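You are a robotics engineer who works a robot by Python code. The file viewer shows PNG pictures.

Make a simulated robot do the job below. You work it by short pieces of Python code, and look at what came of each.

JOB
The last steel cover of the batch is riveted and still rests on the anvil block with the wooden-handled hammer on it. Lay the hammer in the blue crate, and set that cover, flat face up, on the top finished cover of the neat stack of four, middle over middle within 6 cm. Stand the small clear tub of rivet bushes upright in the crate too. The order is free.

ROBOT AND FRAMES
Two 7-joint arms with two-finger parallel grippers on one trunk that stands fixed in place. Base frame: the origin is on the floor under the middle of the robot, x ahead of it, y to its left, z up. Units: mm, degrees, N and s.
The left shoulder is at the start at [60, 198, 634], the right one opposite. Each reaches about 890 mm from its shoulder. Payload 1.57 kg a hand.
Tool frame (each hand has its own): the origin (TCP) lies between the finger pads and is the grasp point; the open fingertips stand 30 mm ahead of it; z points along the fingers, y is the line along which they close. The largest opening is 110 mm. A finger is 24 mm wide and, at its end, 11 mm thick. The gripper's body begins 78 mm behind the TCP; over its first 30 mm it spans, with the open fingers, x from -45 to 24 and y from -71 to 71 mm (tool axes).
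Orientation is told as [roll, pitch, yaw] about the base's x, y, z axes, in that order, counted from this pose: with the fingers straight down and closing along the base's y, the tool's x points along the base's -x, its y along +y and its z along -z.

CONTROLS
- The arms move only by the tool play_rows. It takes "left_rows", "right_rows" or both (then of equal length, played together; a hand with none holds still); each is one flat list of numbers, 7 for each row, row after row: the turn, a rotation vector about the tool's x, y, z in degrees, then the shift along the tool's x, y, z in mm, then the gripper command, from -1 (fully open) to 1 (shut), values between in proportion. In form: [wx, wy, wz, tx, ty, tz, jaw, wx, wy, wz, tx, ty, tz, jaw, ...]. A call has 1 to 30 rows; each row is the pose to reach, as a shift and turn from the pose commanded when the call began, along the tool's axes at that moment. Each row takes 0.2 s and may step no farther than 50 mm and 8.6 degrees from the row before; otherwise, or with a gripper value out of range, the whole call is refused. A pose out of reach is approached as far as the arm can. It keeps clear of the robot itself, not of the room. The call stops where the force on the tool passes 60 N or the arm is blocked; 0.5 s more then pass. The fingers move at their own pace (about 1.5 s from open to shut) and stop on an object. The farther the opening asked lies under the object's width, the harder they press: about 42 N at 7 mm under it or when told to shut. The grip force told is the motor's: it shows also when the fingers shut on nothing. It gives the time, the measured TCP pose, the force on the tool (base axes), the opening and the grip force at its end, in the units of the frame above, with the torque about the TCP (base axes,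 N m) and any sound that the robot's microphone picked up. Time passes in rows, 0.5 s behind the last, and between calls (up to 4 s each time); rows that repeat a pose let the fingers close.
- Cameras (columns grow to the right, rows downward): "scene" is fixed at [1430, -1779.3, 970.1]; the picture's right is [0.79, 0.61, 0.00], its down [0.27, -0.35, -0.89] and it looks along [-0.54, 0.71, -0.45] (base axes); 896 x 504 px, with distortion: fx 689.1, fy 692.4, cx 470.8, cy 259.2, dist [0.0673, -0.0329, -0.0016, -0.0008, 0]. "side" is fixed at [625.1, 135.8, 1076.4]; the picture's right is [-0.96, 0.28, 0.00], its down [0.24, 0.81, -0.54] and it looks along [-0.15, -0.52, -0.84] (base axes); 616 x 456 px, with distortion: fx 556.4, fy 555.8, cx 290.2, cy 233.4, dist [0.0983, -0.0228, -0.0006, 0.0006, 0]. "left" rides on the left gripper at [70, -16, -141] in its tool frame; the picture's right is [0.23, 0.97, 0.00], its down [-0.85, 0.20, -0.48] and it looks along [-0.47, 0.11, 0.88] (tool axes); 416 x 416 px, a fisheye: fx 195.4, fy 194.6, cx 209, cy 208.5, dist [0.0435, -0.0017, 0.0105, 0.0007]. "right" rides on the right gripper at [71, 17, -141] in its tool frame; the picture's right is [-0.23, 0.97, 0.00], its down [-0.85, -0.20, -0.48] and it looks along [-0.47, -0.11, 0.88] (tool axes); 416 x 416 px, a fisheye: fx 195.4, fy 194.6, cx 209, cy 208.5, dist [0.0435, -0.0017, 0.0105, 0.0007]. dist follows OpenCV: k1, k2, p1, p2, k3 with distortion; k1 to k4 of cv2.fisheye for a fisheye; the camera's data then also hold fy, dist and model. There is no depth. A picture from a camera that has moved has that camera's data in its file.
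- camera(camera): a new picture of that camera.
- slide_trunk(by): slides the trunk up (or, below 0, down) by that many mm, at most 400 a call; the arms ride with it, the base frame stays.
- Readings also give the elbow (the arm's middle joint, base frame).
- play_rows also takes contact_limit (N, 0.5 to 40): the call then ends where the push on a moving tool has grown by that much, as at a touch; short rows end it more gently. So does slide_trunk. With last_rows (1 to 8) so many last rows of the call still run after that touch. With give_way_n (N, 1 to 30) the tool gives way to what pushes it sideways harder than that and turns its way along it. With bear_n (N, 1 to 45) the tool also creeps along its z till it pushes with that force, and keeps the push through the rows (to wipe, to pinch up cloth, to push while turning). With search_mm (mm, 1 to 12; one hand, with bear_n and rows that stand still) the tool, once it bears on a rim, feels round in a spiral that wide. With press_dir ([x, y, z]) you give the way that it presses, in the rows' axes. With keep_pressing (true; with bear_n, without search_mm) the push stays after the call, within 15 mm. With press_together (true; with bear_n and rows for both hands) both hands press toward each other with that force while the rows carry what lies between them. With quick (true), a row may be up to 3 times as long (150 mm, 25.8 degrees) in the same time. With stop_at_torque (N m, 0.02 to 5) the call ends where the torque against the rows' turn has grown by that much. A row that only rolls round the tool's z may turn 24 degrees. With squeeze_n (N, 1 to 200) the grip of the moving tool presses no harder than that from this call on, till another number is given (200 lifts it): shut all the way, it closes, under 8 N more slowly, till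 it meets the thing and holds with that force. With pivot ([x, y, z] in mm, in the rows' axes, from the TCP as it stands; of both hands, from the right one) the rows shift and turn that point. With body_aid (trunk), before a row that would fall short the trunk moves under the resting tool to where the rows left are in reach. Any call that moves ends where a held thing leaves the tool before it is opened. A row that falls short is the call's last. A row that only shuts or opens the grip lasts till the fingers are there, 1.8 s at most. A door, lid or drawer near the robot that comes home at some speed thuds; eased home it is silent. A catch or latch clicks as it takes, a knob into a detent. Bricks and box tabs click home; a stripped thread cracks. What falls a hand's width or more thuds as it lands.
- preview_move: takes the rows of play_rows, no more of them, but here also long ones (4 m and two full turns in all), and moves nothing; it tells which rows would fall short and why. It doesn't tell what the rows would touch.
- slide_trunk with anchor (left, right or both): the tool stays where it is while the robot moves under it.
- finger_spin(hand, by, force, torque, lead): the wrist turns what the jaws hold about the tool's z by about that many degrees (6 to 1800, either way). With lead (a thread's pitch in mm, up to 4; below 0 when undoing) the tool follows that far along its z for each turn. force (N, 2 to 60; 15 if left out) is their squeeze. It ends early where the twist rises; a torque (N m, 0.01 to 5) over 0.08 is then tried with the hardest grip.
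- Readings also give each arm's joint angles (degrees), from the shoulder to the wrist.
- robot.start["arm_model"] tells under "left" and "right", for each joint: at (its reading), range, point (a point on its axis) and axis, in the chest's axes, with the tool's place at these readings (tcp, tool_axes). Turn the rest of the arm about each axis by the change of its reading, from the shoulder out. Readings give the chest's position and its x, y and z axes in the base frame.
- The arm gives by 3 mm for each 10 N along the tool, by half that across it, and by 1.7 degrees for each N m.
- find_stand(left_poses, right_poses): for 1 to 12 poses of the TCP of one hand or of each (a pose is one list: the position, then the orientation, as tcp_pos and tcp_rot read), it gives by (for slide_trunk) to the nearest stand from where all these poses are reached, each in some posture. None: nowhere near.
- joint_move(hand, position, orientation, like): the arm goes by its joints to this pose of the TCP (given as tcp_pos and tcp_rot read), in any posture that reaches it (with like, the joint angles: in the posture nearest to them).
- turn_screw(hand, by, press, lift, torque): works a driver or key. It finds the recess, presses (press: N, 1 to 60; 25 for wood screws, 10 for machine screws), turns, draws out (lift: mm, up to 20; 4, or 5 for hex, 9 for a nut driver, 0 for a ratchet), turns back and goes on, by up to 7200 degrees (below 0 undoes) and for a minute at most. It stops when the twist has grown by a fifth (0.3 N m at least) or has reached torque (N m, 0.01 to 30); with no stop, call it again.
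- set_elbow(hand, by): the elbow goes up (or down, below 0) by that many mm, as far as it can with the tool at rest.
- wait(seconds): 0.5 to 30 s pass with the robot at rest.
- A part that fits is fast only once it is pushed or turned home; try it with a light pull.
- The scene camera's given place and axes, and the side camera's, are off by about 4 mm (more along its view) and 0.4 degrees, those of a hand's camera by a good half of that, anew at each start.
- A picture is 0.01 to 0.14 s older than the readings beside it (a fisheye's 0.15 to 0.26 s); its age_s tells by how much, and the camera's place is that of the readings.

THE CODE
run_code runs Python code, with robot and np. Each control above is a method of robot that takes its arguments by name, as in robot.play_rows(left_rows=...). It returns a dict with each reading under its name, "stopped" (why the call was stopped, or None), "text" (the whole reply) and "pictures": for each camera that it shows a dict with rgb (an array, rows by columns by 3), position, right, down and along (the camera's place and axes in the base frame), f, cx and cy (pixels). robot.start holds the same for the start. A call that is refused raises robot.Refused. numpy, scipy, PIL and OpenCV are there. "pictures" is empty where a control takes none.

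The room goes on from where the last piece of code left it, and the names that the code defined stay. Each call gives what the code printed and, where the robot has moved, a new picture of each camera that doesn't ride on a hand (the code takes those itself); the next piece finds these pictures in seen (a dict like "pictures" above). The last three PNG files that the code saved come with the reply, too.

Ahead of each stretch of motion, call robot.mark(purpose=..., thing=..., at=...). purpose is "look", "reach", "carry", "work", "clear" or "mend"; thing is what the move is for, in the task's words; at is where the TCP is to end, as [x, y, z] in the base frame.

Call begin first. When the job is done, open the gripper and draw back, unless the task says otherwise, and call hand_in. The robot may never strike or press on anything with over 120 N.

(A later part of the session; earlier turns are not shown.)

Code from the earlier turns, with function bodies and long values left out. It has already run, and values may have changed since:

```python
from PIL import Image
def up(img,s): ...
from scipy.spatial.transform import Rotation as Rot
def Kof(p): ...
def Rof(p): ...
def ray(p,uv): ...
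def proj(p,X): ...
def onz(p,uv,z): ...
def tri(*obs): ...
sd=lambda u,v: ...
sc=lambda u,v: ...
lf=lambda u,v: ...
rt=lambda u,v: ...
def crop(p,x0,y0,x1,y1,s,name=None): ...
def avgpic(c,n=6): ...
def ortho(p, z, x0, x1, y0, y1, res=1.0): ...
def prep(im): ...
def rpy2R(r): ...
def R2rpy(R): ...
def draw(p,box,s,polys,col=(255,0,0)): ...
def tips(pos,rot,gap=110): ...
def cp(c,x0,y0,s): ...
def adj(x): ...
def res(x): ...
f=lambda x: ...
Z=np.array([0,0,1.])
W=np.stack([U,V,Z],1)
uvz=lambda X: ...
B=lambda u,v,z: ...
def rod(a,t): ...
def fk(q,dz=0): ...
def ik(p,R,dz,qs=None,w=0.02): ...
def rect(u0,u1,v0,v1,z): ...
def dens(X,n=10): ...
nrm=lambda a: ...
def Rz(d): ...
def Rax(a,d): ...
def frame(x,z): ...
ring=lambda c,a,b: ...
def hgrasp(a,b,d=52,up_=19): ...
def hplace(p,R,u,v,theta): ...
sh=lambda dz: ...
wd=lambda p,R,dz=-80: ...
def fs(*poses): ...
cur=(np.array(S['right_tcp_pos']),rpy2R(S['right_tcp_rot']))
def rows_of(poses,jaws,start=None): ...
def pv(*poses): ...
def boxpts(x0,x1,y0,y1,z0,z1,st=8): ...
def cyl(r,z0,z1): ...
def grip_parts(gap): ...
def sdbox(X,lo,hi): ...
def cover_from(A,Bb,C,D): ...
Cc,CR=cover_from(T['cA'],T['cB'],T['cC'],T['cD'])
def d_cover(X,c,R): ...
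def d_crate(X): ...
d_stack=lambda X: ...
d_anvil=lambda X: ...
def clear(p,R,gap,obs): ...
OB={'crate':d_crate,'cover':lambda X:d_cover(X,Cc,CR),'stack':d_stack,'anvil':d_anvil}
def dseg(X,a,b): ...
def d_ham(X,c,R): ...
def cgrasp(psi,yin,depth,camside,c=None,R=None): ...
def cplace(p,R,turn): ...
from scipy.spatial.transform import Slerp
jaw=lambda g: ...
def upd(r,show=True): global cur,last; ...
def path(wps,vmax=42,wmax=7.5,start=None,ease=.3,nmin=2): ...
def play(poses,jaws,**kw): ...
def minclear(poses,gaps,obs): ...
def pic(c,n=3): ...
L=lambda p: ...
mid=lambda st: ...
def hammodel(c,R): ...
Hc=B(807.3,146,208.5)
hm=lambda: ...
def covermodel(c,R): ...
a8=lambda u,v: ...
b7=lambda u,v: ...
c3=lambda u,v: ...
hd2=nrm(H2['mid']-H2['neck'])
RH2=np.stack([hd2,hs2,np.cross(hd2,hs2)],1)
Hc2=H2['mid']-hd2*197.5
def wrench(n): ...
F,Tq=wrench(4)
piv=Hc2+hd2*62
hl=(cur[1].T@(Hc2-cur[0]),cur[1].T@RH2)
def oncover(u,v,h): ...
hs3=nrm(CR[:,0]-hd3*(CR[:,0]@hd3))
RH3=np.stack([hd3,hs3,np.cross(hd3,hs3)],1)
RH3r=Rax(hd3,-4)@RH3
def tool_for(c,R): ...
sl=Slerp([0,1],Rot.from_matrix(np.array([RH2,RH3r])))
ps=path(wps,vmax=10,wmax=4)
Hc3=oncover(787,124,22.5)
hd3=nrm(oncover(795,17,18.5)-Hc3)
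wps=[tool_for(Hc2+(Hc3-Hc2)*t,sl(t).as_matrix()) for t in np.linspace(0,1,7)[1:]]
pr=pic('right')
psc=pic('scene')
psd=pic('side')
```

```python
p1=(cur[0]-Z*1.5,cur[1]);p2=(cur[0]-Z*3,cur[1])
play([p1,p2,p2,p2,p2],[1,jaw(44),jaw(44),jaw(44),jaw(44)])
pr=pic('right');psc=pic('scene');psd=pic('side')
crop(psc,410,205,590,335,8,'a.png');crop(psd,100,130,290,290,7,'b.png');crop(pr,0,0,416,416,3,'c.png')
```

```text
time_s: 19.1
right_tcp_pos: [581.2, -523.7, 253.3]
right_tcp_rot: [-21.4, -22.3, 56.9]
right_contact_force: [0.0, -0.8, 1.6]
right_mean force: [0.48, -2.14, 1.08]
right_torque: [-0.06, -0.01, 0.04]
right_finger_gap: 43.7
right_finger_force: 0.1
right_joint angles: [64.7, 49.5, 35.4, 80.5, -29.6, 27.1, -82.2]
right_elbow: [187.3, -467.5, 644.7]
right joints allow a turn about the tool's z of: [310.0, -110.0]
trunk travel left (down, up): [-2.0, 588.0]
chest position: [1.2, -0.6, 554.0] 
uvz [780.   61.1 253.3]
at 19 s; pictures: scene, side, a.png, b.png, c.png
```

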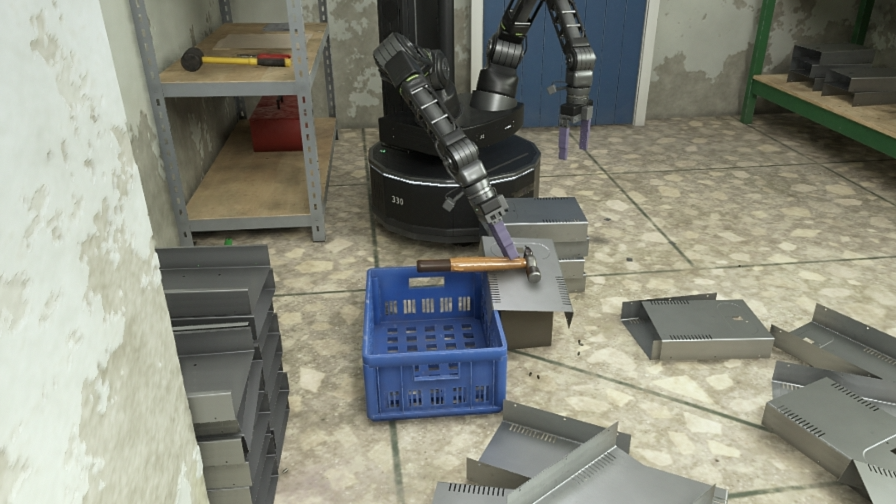

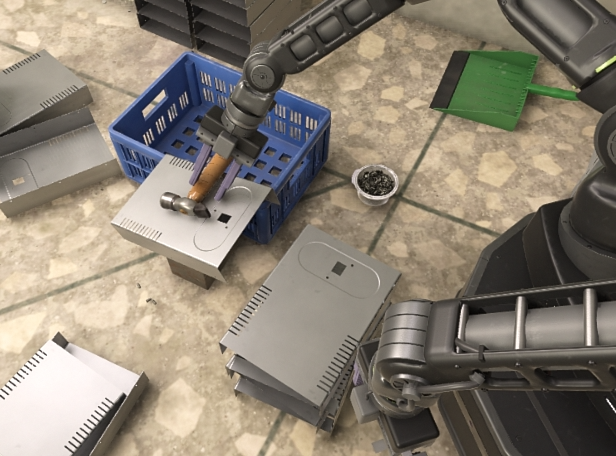

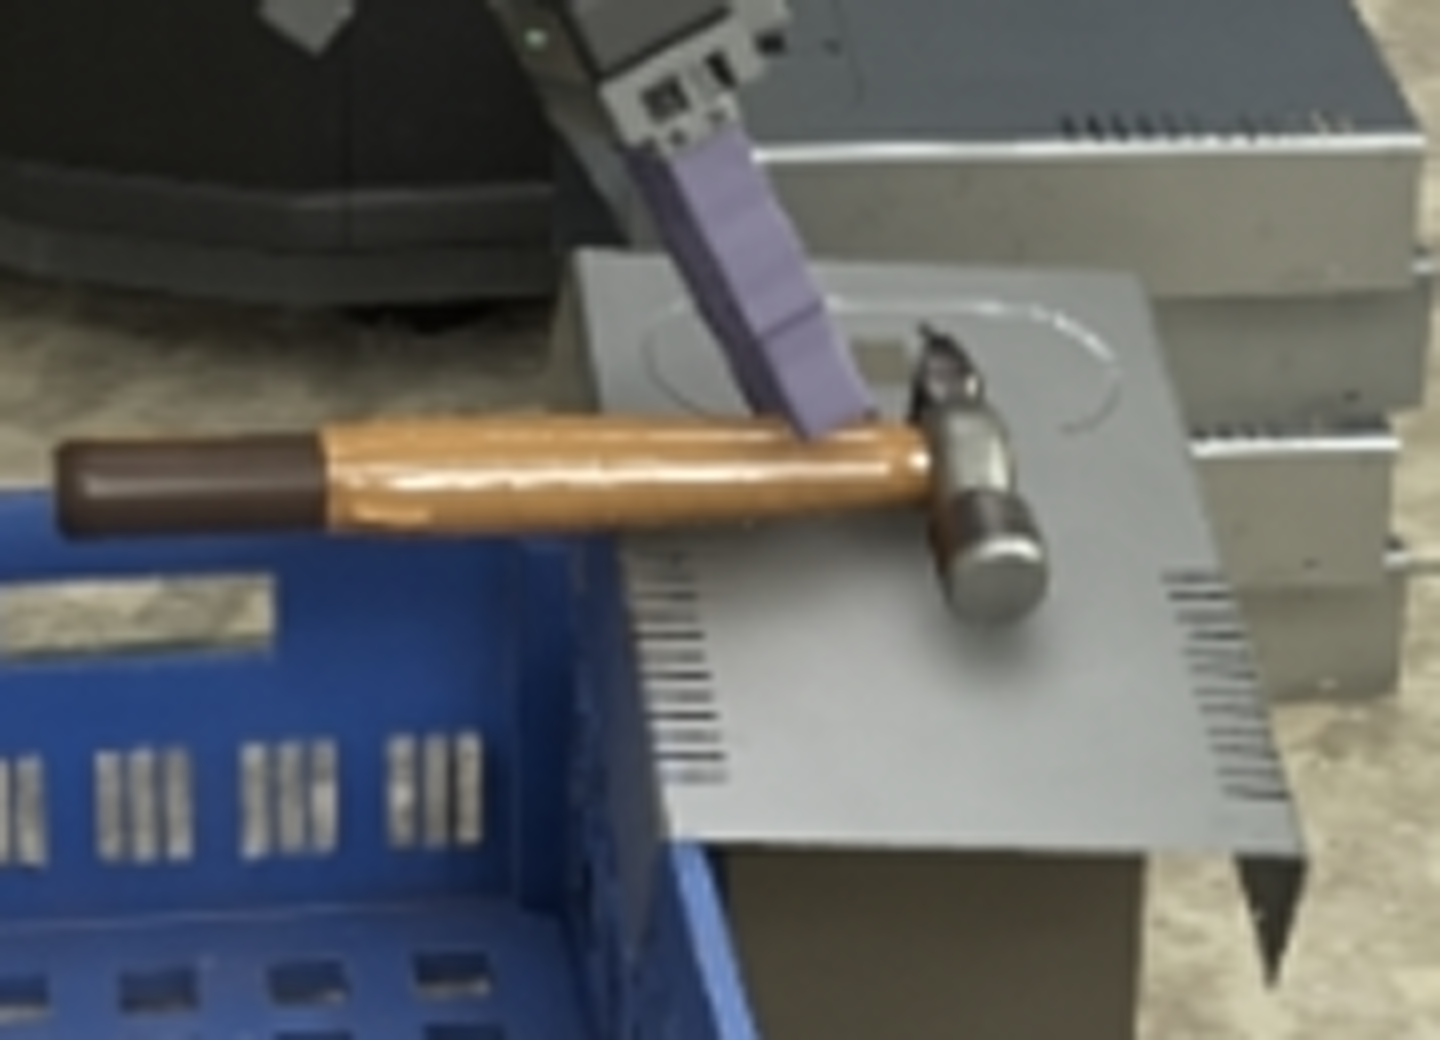

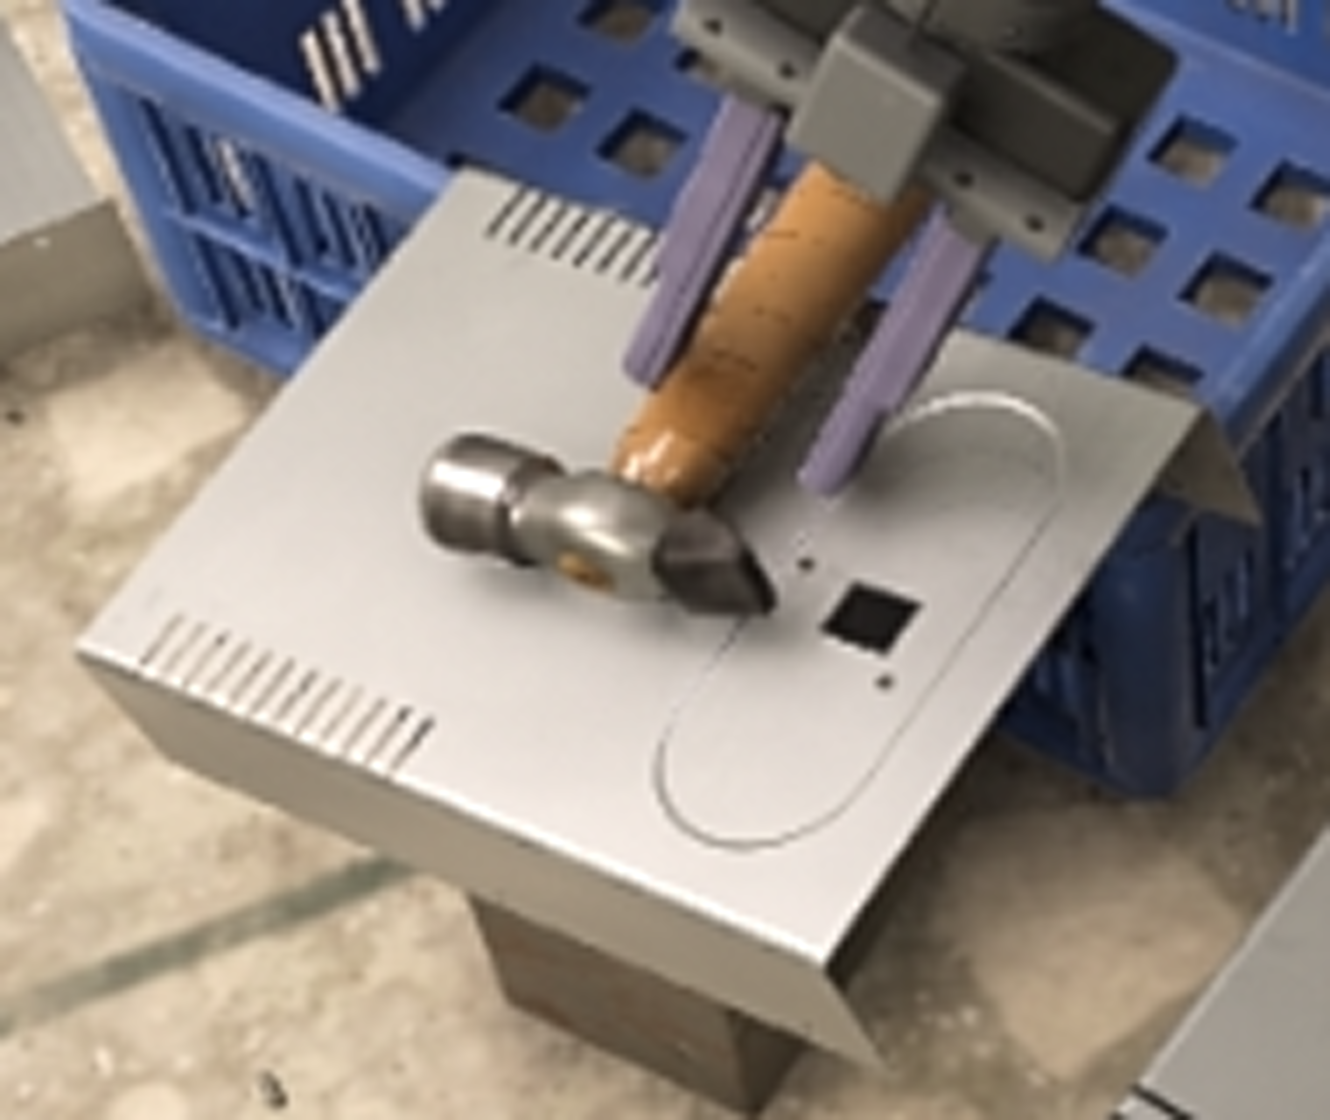

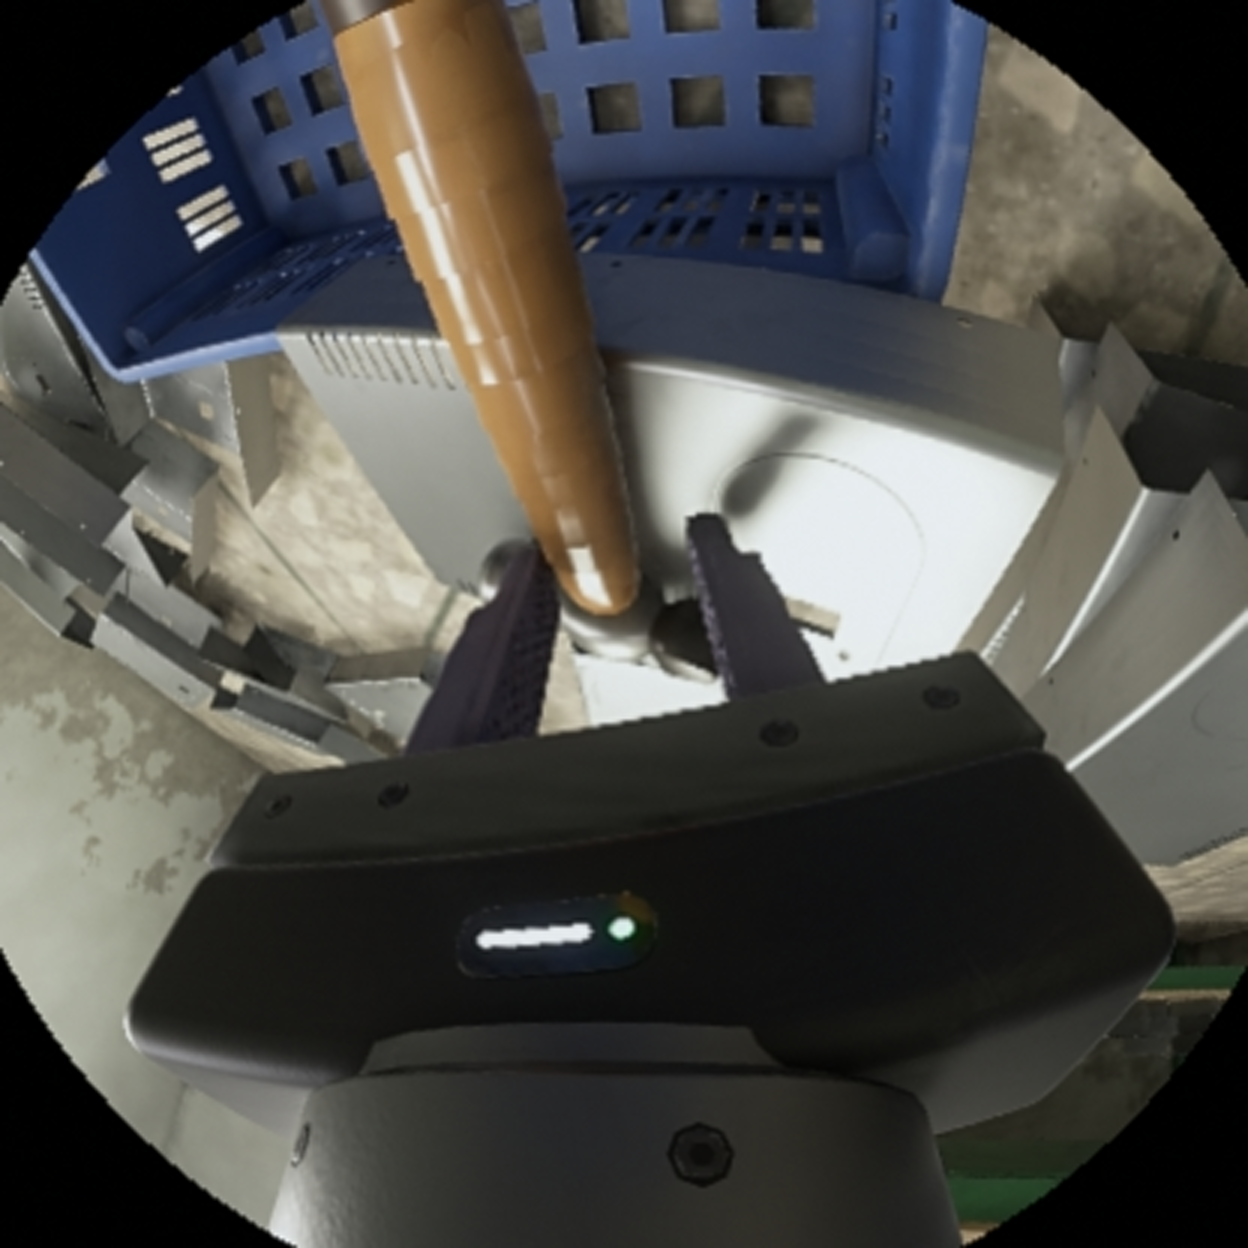

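```python
a8=lambda u,v:(psc,((u+.5)/8-.5+410,(v+.5)/8-.5+205)); b7=lambda u,v:(psd,((u+.5)/7-.5+100,(v+.5)/7-.5+130)); c3=lambda u,v:(pr,((u+.5)/3-.5,(v+.5)/3-.5))
H2={}
for k,o in {'cA':[a8(667,838),b7(466,166),c3(276,330)],'cB':[a8(1306,854),b7(74,650)],'cC':[a8(1135,272),b7(826,960)],'cD':[a8(578,250),b7(1204,402),c3(1061,472)],
 'face':[a8(995,580),b7(440,490)],'peen':[a8(928,335),b7(772,606)],'neck':[a8(932,468),b7(660,495),c3(602,590)],'mid':[a8(328,479),c3(412,10)]}.items():
    H2[k],e=tri(*o);print(k,uvz(H2[k]),e)
Cc,CR=cover_from(*[H2[k] for k in ('cA','cB','cC','cD')]);print(uvz(Cc),(W.T@CR)*100)
for k in ('face','peen','neck','mid'):print(k,(H2[k]-Cc)@CR)
hd=nrm(H2['mid']-H2['neck']);hs=nrm(H2['face']-H2['peen']);print(hd@hs);hs=nrm(hs-hd*(hs@hd));hn=np.cross(hd,hs);RH=np.stack([hd,hs,hn],1);Hc=H2['mid']-hd*197.5
print(uvz(Hc),(W.T@RH)*100,(Hc-Cc)@CR,clear(*cur,44,OB))
pr2=pic('right');psc2=pic('scene');psd2=pic('side');m=hammodel(Hc,RH)+covermodel(Cc,CR)
Image.fromarray(draw(psc2,(410,205,590,335),7,m)).save('a.png');Image.fromarray(draw(psd2,(100,130,290,290),6,m)).save('b.png');Image.fromarray(draw(pr2,(40,0,380,260),4,m)).save('c.png')
```

```text
cA [940.4   5.6 172.7] [0.7 0.3 0.8]
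cB [939.  192.3 155.9] [0.5 0.5]
cC [677.1 195.2 218.6] [1. 1.]
cD [678.6  10.9 235.8] [0.9 0.4 0.7]
face [856.  117.7 203.7] [2.9 2.9]
peen [743.4 117.  230.1] [3.3 3.3]
neck [800.4 101.5 215.2] [4.1 4.3 1.9]
mid [808.4 -79.8 224.1] [0.9 0.9]
[808.8 101.  195.7] [[ 97.2  -0.6  23.4]
 [ -1.5  99.6   9.1]
 [-23.4  -9.2  96.8]]
face [43.8 15.6 20.3]
peen [-71.8  13.2  19.4]
neck [-12.7  -1.3  16.9]
mid [  -4.2 -182.6   11. ]
0.025384273713777862
[799.7 117.3 214.4] [[  4.4  97.3  22.8]
 [-99.8   3.2   5.8]
 [  4.9 -23.   97.2]] [-13.4  14.6  17.4] {'crate': (63.2, 'fing'), 'cover': (0.4, 'fing'), 'stack': (130.8, 'body'), 'anvil': (26.8, 'fing'), 'ham': (-1.8, 'fing')}
at 19 s; pictures: a.png, b.png, c.png
```

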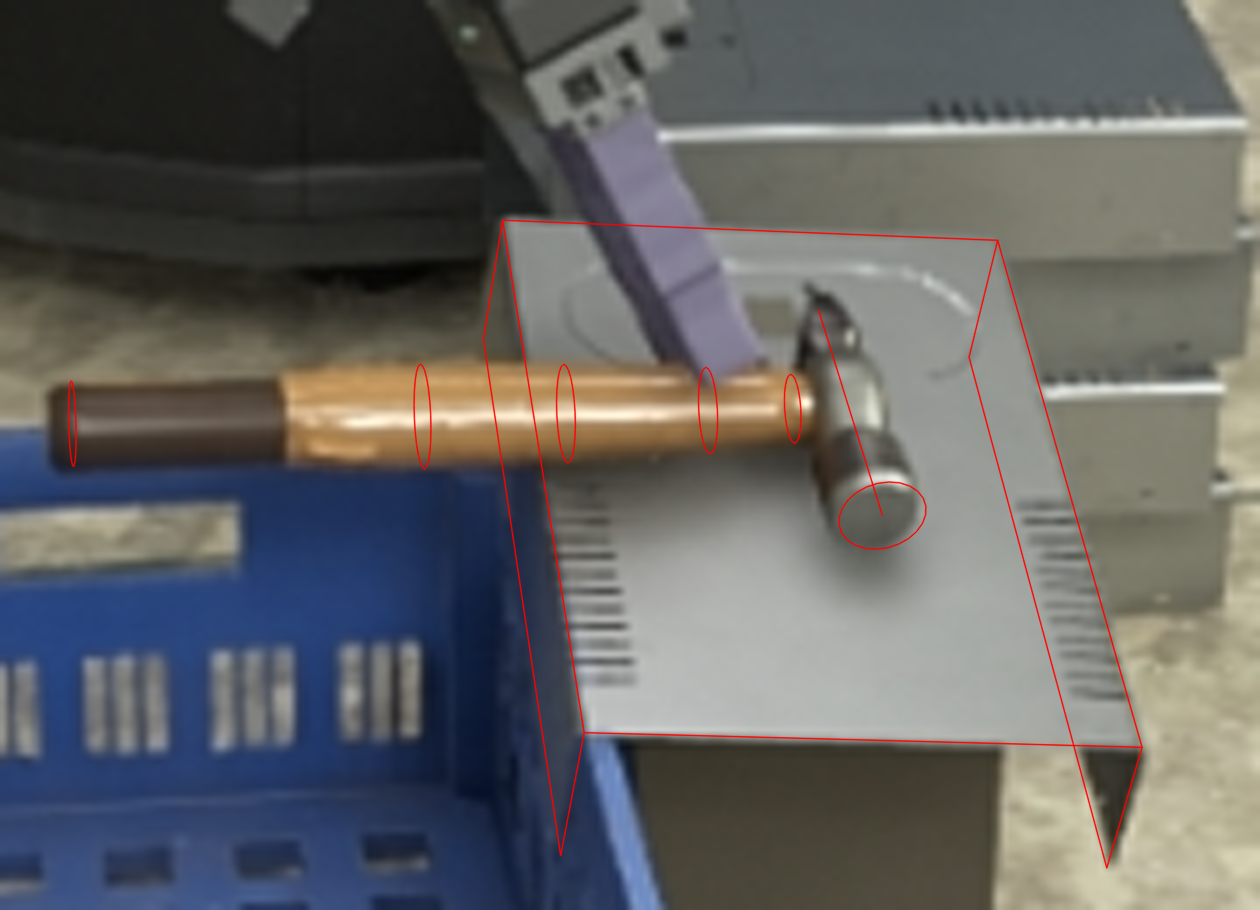

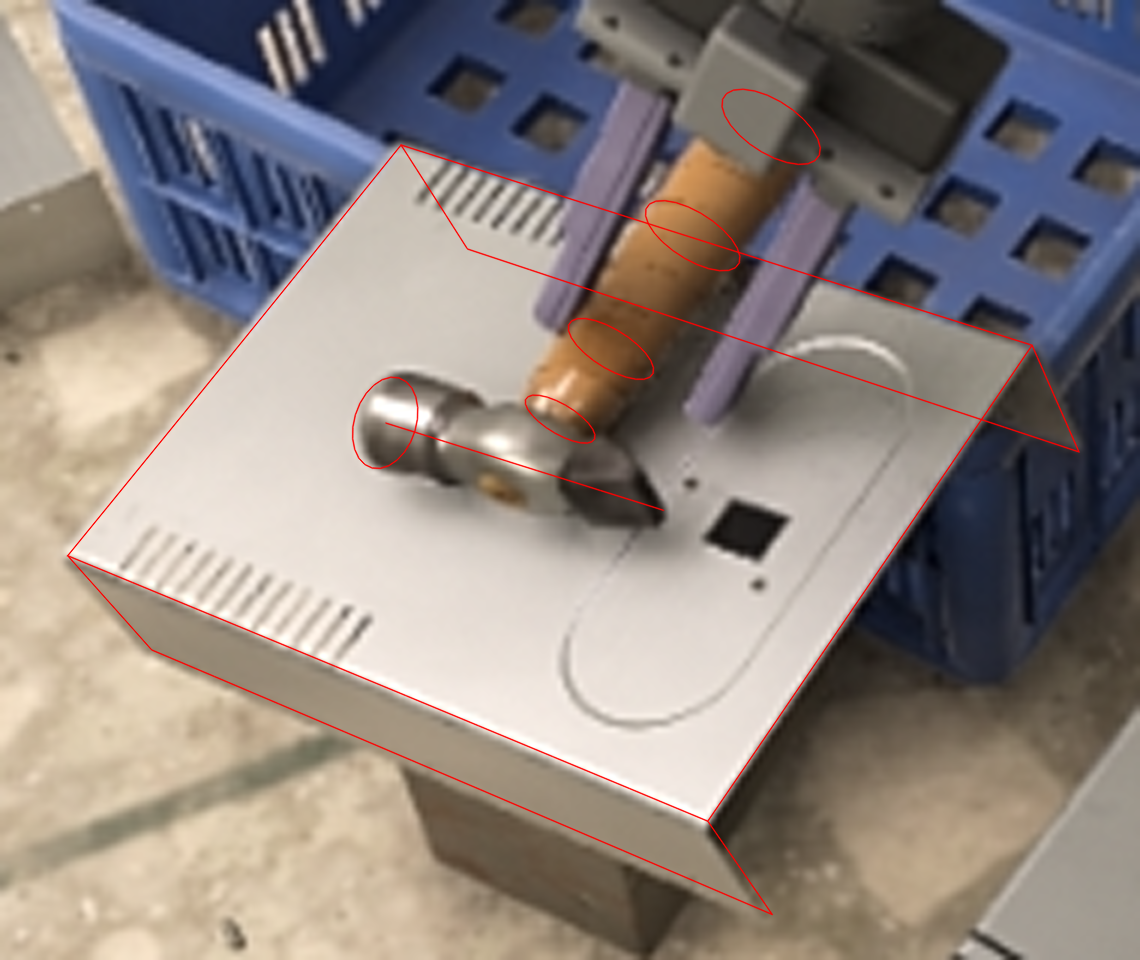

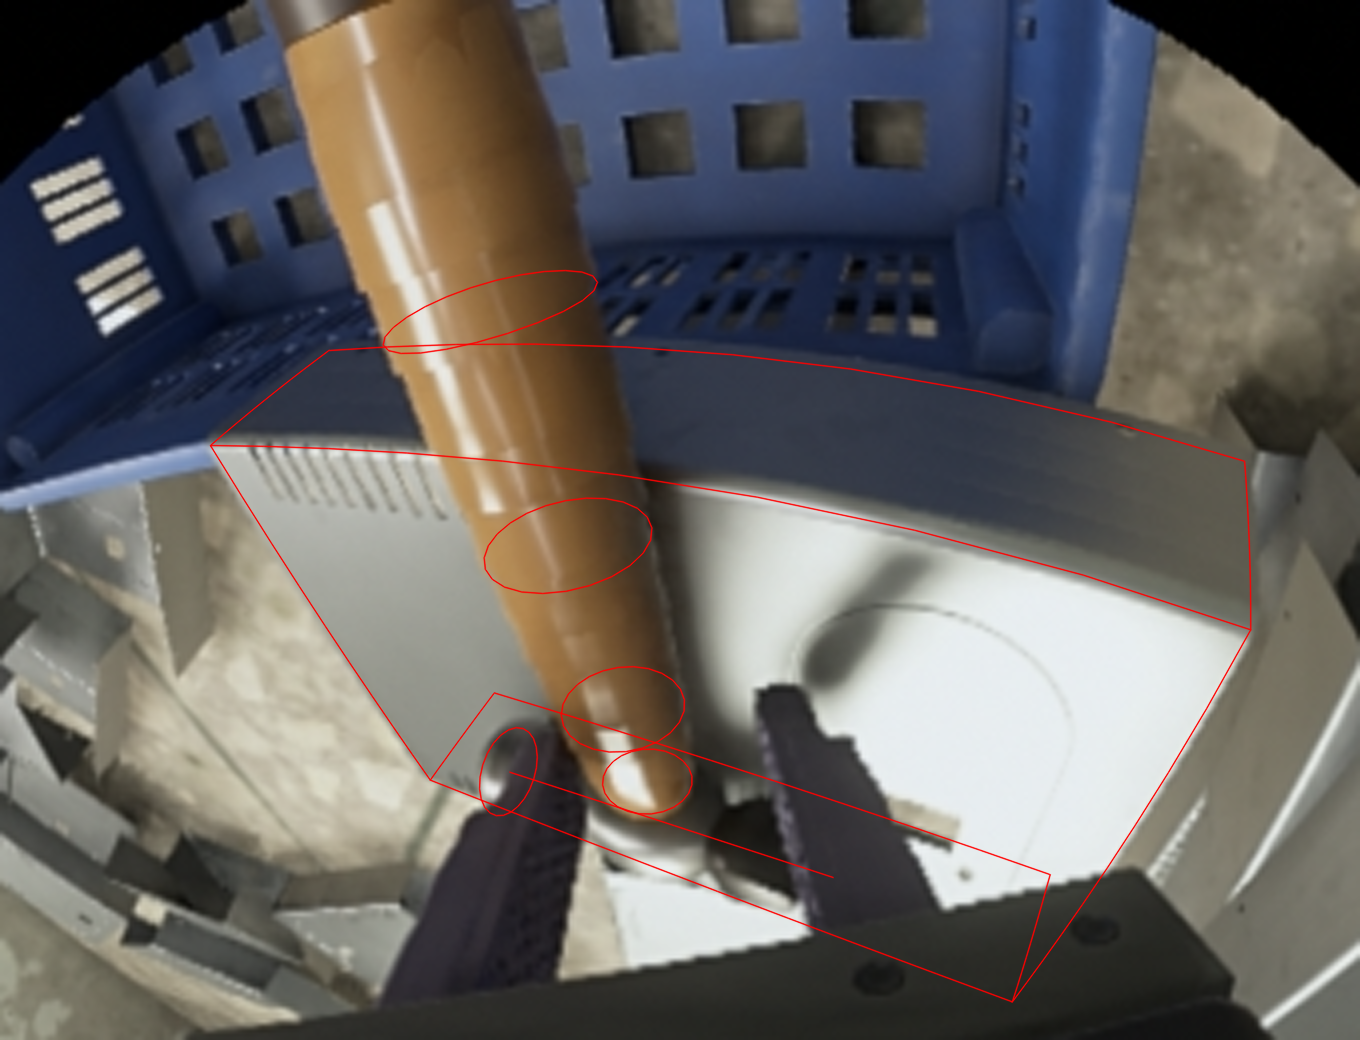

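```python
Hc=Hc+B(0.3,-1.5,0.5)
def d_ham2(X,c,R):
    Lc=(X-c)@R;d=np.clip(Lc[:,0],15,277);r1=np.interp(d,[20,50,100,150,197,200],[13,16,18,19,18,15]);r2=np.interp(d,[20,50,100,150,197,200],[11,14,16,17,16,14])
    rho=np.hypot(Lc[:,1],Lc[:,2]);k=np.hypot(Lc[:,1]/r1,Lc[:,2]/r2);a=rho*(1-1/k)
    a=np.where(d==Lc[:,0],a,np.hypot(np.maximum(a,0),Lc[:,0]-d))
    return np.minimum(a,dseg(X,c-R[:,1]*40,c+R[:,1]*45)-17)
OB['ham']=lambda X:d_ham2(X,Hc,RH)
pg,Rg=hgrasp(14.5,-5,d=37,up_=19.5);pg=pg+hs*1.0
print(wd(pg,Rg),clear(pg,Rg,41,OB))
Rm=Slerp([0,1],Rot.from_matrix(np.array([cur[1],Rg])))
tipc=cur[0]+cur[1][:,2]*30;tipg=pg+Rg[:,2]*30
wp=lambda tip,R:(tip-R[:,2]*30,R)
wps=[wp(tipc+(tipg-tipc)*.45+CR[:,2]*8+hs*3,Rm(.35).as_matrix()),(pg-Rg[:,2]*7,Rg)]
ps=path(wps,vmax=12,wmax=6)
for a in ps:print(clear(*a,44,{k:OB[k] for k in ('cover','ham')}),round(wd(*a)))
ps=path(wps+[(pg,Rg)],vmax=6,wmax=6)
t=pv(*ps);print(len(ps),t)
assert 'every row' in t and wd(pg,Rg)<638
robot.mark(purpose='mend',thing='wooden-handled hammer',at=L(pg))
play(ps,[jaw(44)]*(len(ps)-5)+[jaw(40.5)]*5,contact_limit=4)
print('err',(cur[0]-pg)@Rg,'axis in tool',(Hc+hd*46-cur[0])@cur[1])
pr=pic('right');psc=pic('scene');m=hammodel(Hc,RH)+covermodel(Cc,CR)
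Image.fromarray(draw(psc,(410,205,590,335),6,m)).save('a.png');Image.fromarray(draw(pr,(40,0,380,260),3,m)).save('c.png')
```

```text
636.9652075263601 {'crate': (63.4, 'fing'), 'cover': (-0.7, 'fing'), 'stack': (167.9, 'body'), 'anvil': (19.9, 'fing'), 'ham': (3.8, 'fing')}
{'cover': (1.0, 'fing'), 'ham': (2.1, 'fing')} 542
{'cover': (2.6, 'fing'), 'ham': (4.1, 'fing')} 552
{'cover': (4.7, 'fing'), 'ham': (6.9, 'fing')} 569
{'cover': (6.0, 'fing'), 'ham': (5.2, 'fing')} 586
{'cover': (6.0, 'fing'), 'ham': (4.3, 'fing')} 605
{'cover': (4.9, 'fing'), 'ham': (4.4, 'fing')} 621
{'cover': (3.9, 'fing'), 'ham': (4.9, 'fing')} 632
{'cover': (3.4, 'fing'), 'ham': (5.3, 'fing')} 636
10 every row is in reach
time_s: 20.4
right_tcp_pos: [585.3, -524.6, 250.6]
right_tcp_rot: [-18.4, -20.4, 55.3]
right_contact_force: [-0.6, -0.9, 0.8]
right_torque: [-0.02, 0.04, 0.04]
right_finger_gap: 43.7
right_finger_force: 0.0
right_joint angles: [61.2, 50.2, 32.8, 76.7, -30.0, 31.2, -79.8]
right_elbow: [199.8, -461.9, 644.5]
right joints allow a turn about the tool's z of: [310.0, -110.0]
trunk travel left (down, up): [-2.0, 588.0]
chest position: [1.3, -0.7, 554.0]
stopped in row 4 (right hand): the force on the tool changed by as much as was asked; the commanded pose now lies on the row's line, as far along as the tool got 
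uvz [783.4  63.5 250.6]
err [ 13.4  19.2 -15.5] axis in tool [ 9.3 -8.4 36.8]
at 20 s; pictures: scene, side, a.png, c.png
```

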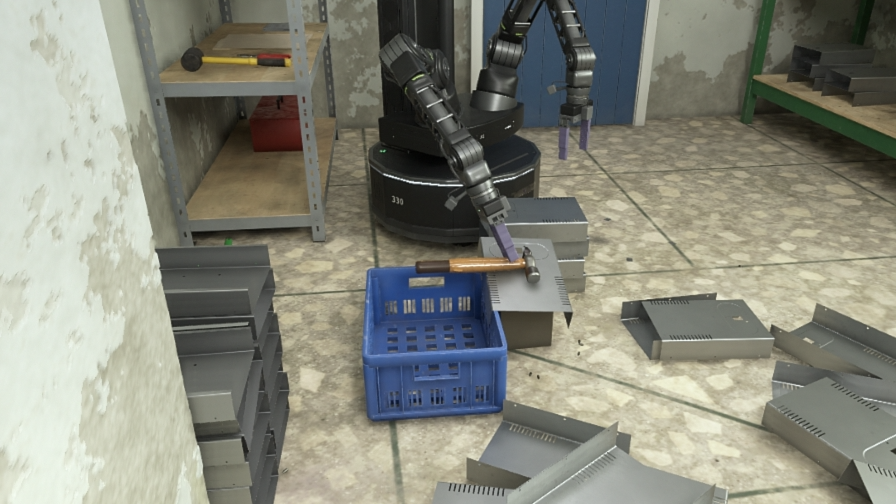

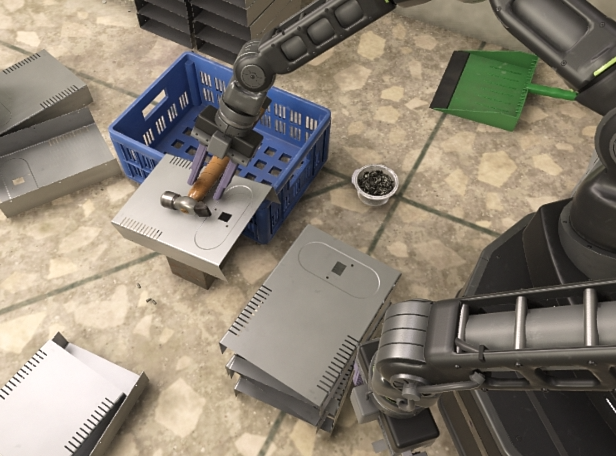

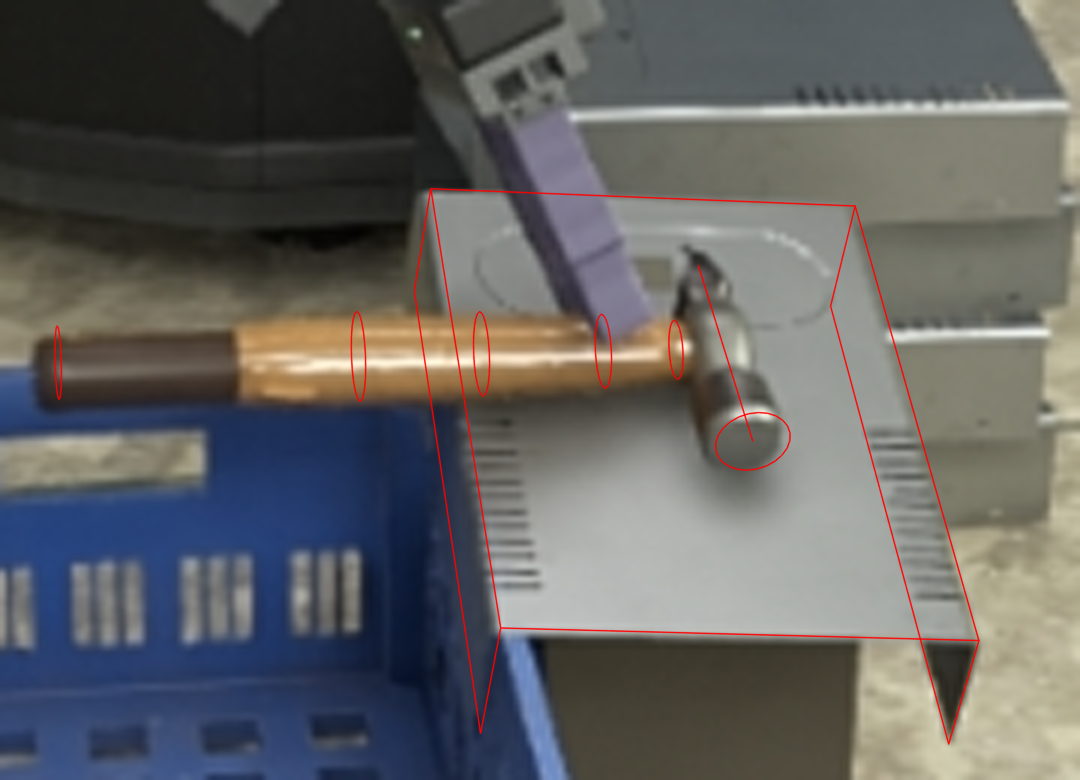

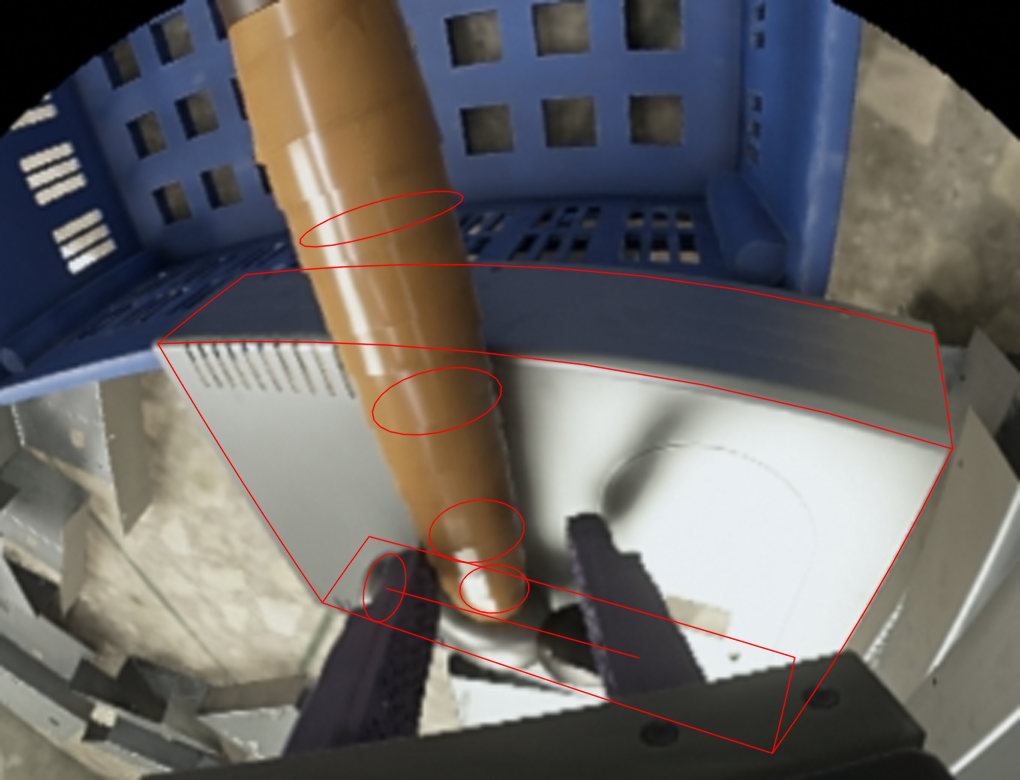

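```python
print(clear(*cur,44,{k:OB[k] for k in ('cover','ham')}))
tipc=cur[0]+cur[1][:,2]*30
Rm=Slerp([0,1],Rot.from_matrix(np.array([cur[1],Rg])))
wps=[wp(tipc+CR[:,2]*9+hs*3,Rm(.04).as_matrix()),wp(tipc+(tipg-tipc)*.5+CR[:,2]*17+hs*3,Rm(.45).as_matrix()),(pg-Rg[:,2]*18+hs*1.5,Rg)]
ps=path(wps,vmax=9,wmax=5.5)
play(ps,jaw(44))
print('err',(cur[0]-wps[-1][0])@Rg,'axis in tool',(Hc+hd*46-cur[0])@cur[1])
pr=pic('right');psc=pic('scene');psd=pic('side');m=hammodel(Hc,RH)+covermodel(Cc,CR)
Image.fromarray(draw(psc,(410,205,590,335),7,m)).save('a.png');Image.fromarray(draw(psd,(100,130,290,290),6,m)).save('b.png');Image.fromarray(draw(pr,(40,0,380,260),4,m+tips(pg,R2rpy(Rg),41))).save('c.png')
```

```text
{'cover': (-0.6, 'fing'), 'ham': (-0.1, 'fing')}
time_s: 22.7
right_tcp_pos: [609.9, -531.3, 255.4]
right_tcp_rot: [-1.1, -2.1, 46.2]
right_contact_force: [0.5, 0.0, 0.3]
right_torque: [0.01, 0.03, 0.0]
right_finger_gap: 43.7
right_finger_force: 0.1
right_joint angles: [37.5, 67.7, 19.5, 33.6, -35.5, 70.1, -69.0]
right_elbow: [302.6, -390.0, 576.6]
right joints allow a turn about the tool's z of: [250.0, -100.0]
trunk travel left (down, up): [-2.0, 588.0]
chest position: [1.5, -0.6, 554.0] 
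uvz [805.2  76.7 255.4]
err [ 1.  -1.8 -1.8] axis in tool [ 8.   4.2 37.9]
at 23 s; pictures: scene, side, a.png, b.png, c.png
```

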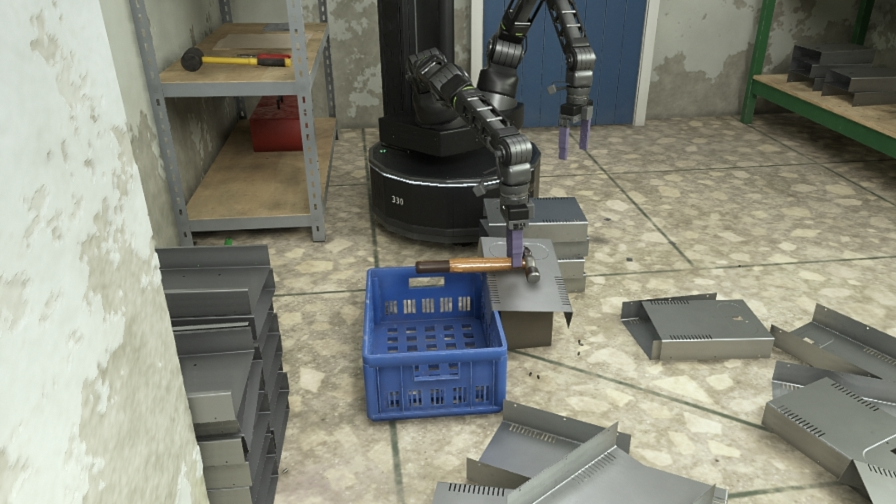

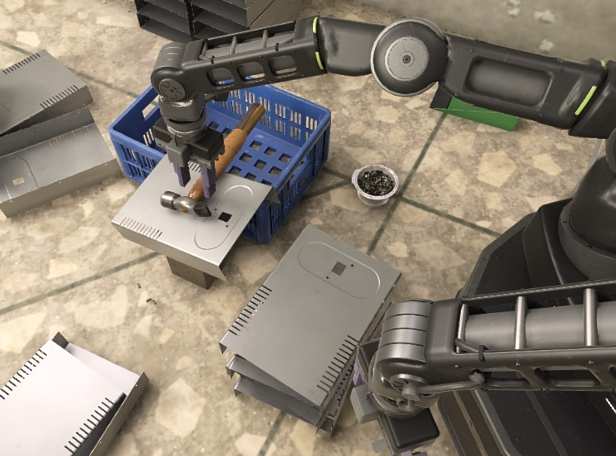

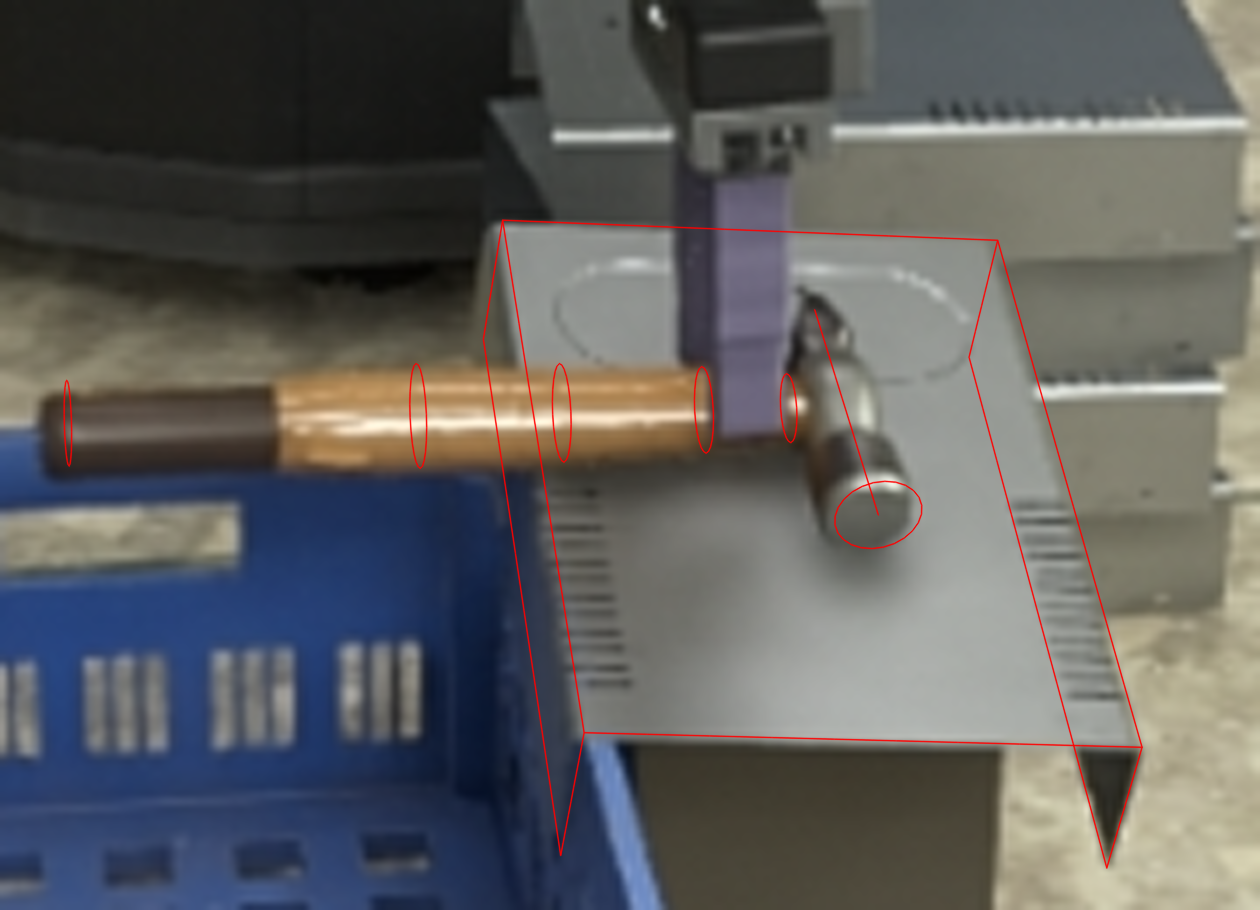

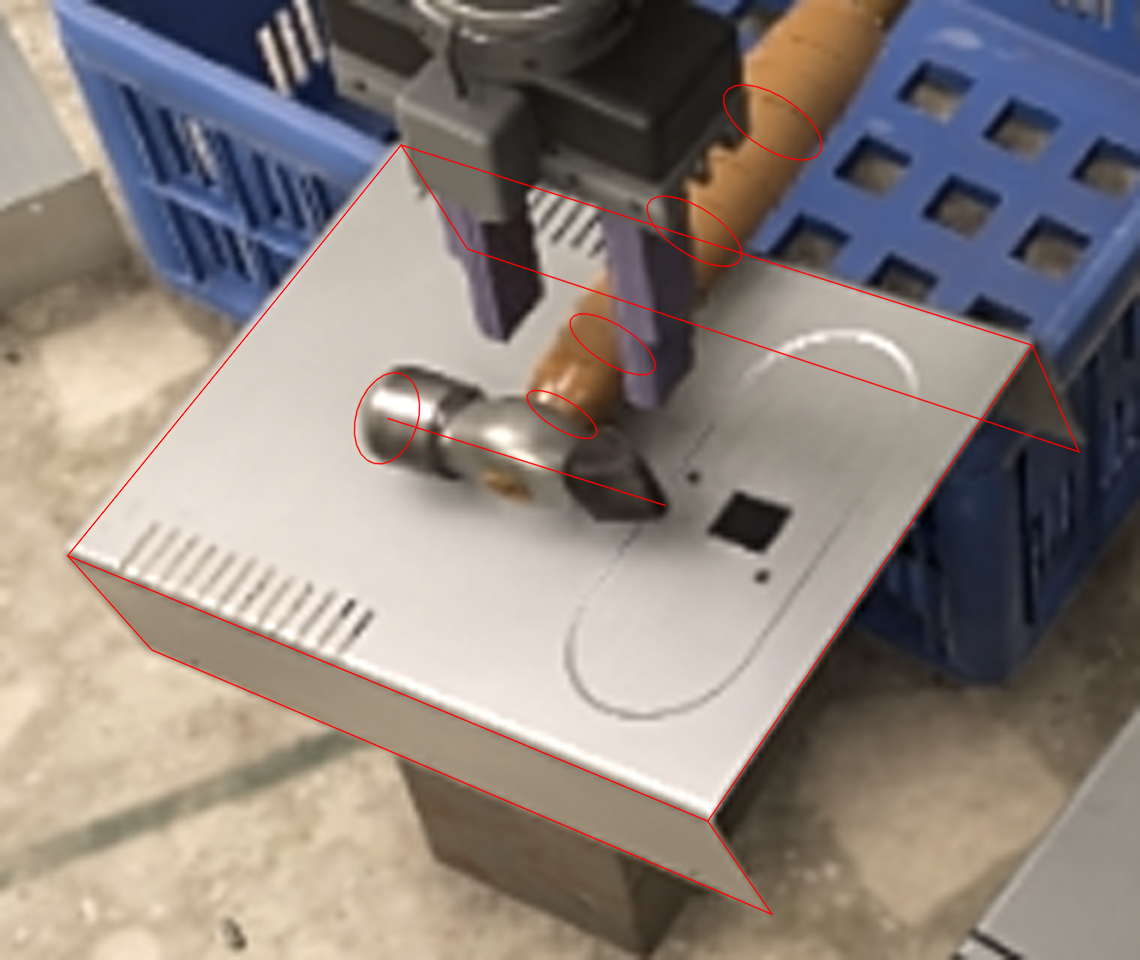

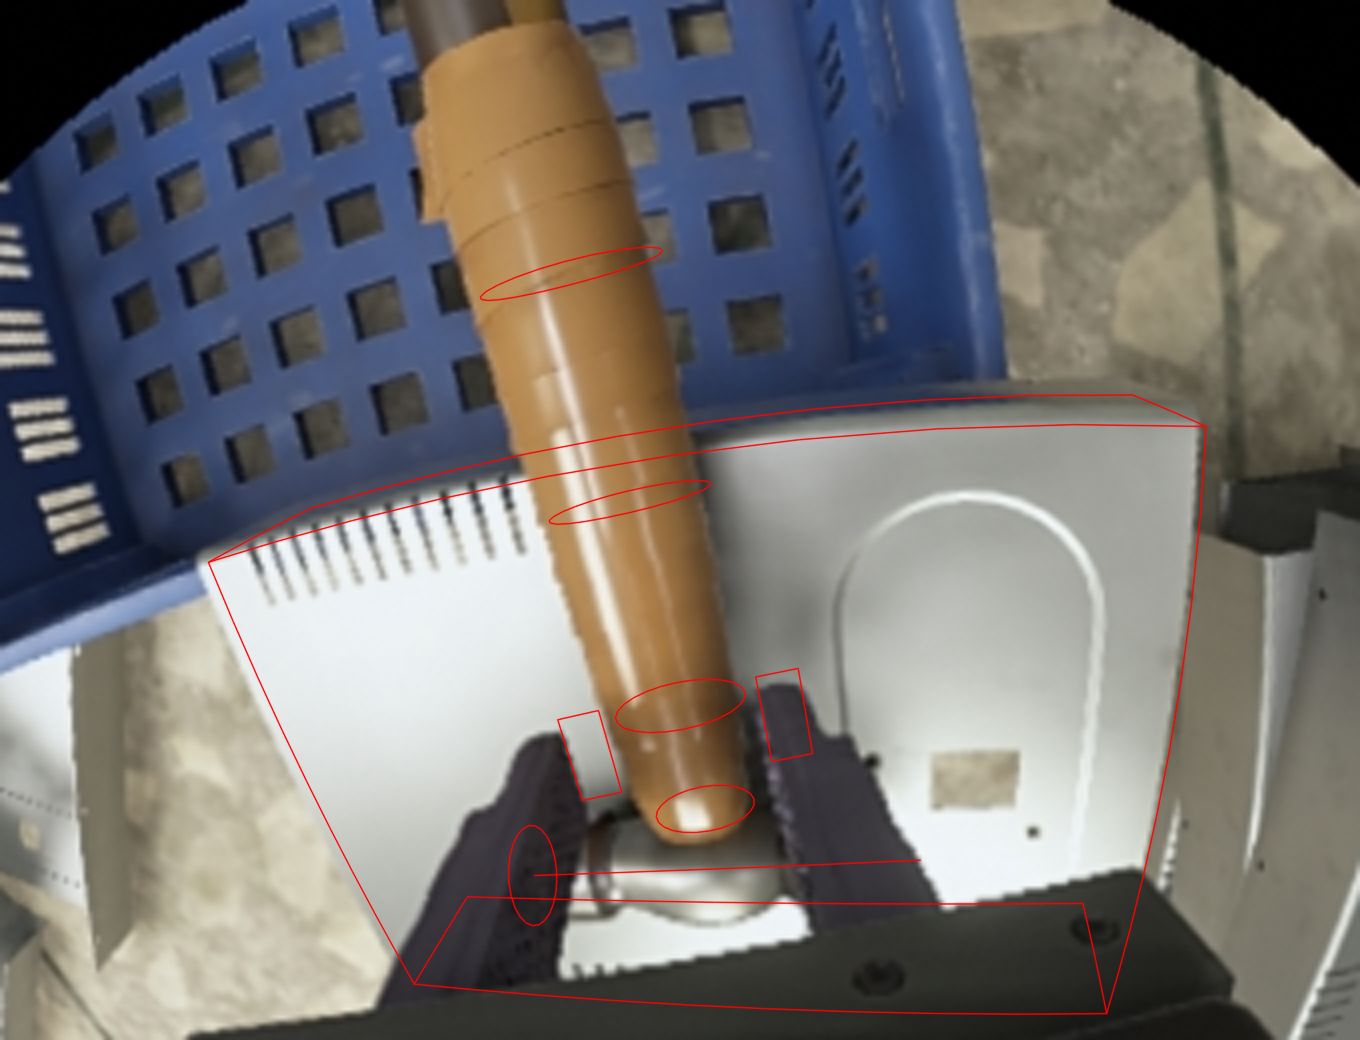

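```python
Hc=Hc+B(1.5,-0.5,-0.5);hd=nrm(hd+B(0.003,0,-0.012));hs=nrm(hs-hd*(hs@hd));hn=np.cross(hd,hs);RH=np.stack([hd,hs,hn],1)
Rg=cur[1];pg=Hc+hd*37.5-Rg[:,2]*18.5+hs*1.0
play(path([(pg,Rg)],vmax=4),jaw(39.5),contact_limit=2.5)
print('err',(cur[0]-pg)@Rg,'axis in tool',(Hc+hd*46-cur[0])@cur[1])
if ((Hc+hd*46-cur[0])@cur[1])[2]<22.5:
    play([cur],1)
pr=pic('right');psc=pic('scene');m=hammodel(Hc,RH)
Image.fromarray(draw(psc,(410,205,590,335),6,m)).save('a.png');Image.fromarray(draw(pr,(40,0,380,260),3,m)).save('c.png')
```

```text
time_s: 24.8
right_tcp_pos: [609.5, -530.4, 238.6]
right_tcp_rot: [-0.9, -1.9, 46.2]
right_contact_force: [-0.9, 1.0, -0.2]
right_torque: [-0.01, 0.04, 0.0]
right_finger_gap: 40.1
right_finger_force: 0.4
right_joint angles: [37.4, 70.2, 19.1, 31.2, -35.4, 69.8, -69.6]
right_elbow: [305.5, -386.4, 560.7]
right joints allow a turn about the tool's z of: [250.0, -100.0]
trunk travel left (down, up): [-2.0, 588.0]
chest position: [1.4, -0.5, 554.0]
stopped in row 7 (right hand): the force on the tool changed by as much as was asked; the commanded pose now lies on the row's line, as far along as the tool got 
uvz [804.3  77.  238.6]
err [ 0.1 -0.4 -4.6] axis in tool [ 8.3  1.3 22.2]
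time_s: 25.6
right_tcp_pos: [609.2, -530.3, 238.7]
right_tcp_rot: [-1.0, -1.9, 46.4]
right_contact_force: [0.3, 0.0, -0.2]
right_mean force: [-0.03, -0.51, 0.1]
right_torque: [0.01, 0.02, -0.04]
right_finger_gap: 29.1
right_finger_force: 42.2
right_joint angles: [37.3, 70.3, 19.1, 31.2, -35.4, 69.8, -69.6]
right_elbow: [305.5, -386.4, 560.7]
right joints allow a turn about the tool's z of: [250.0, -100.0]
trunk travel left (down, up): [-2.0, 588.0]
chest position: [1.5, -0.6, 554.0] 
uvz [804.   76.9 238.7]
at 26 s; pictures: scene, side, a.png, c.png
```

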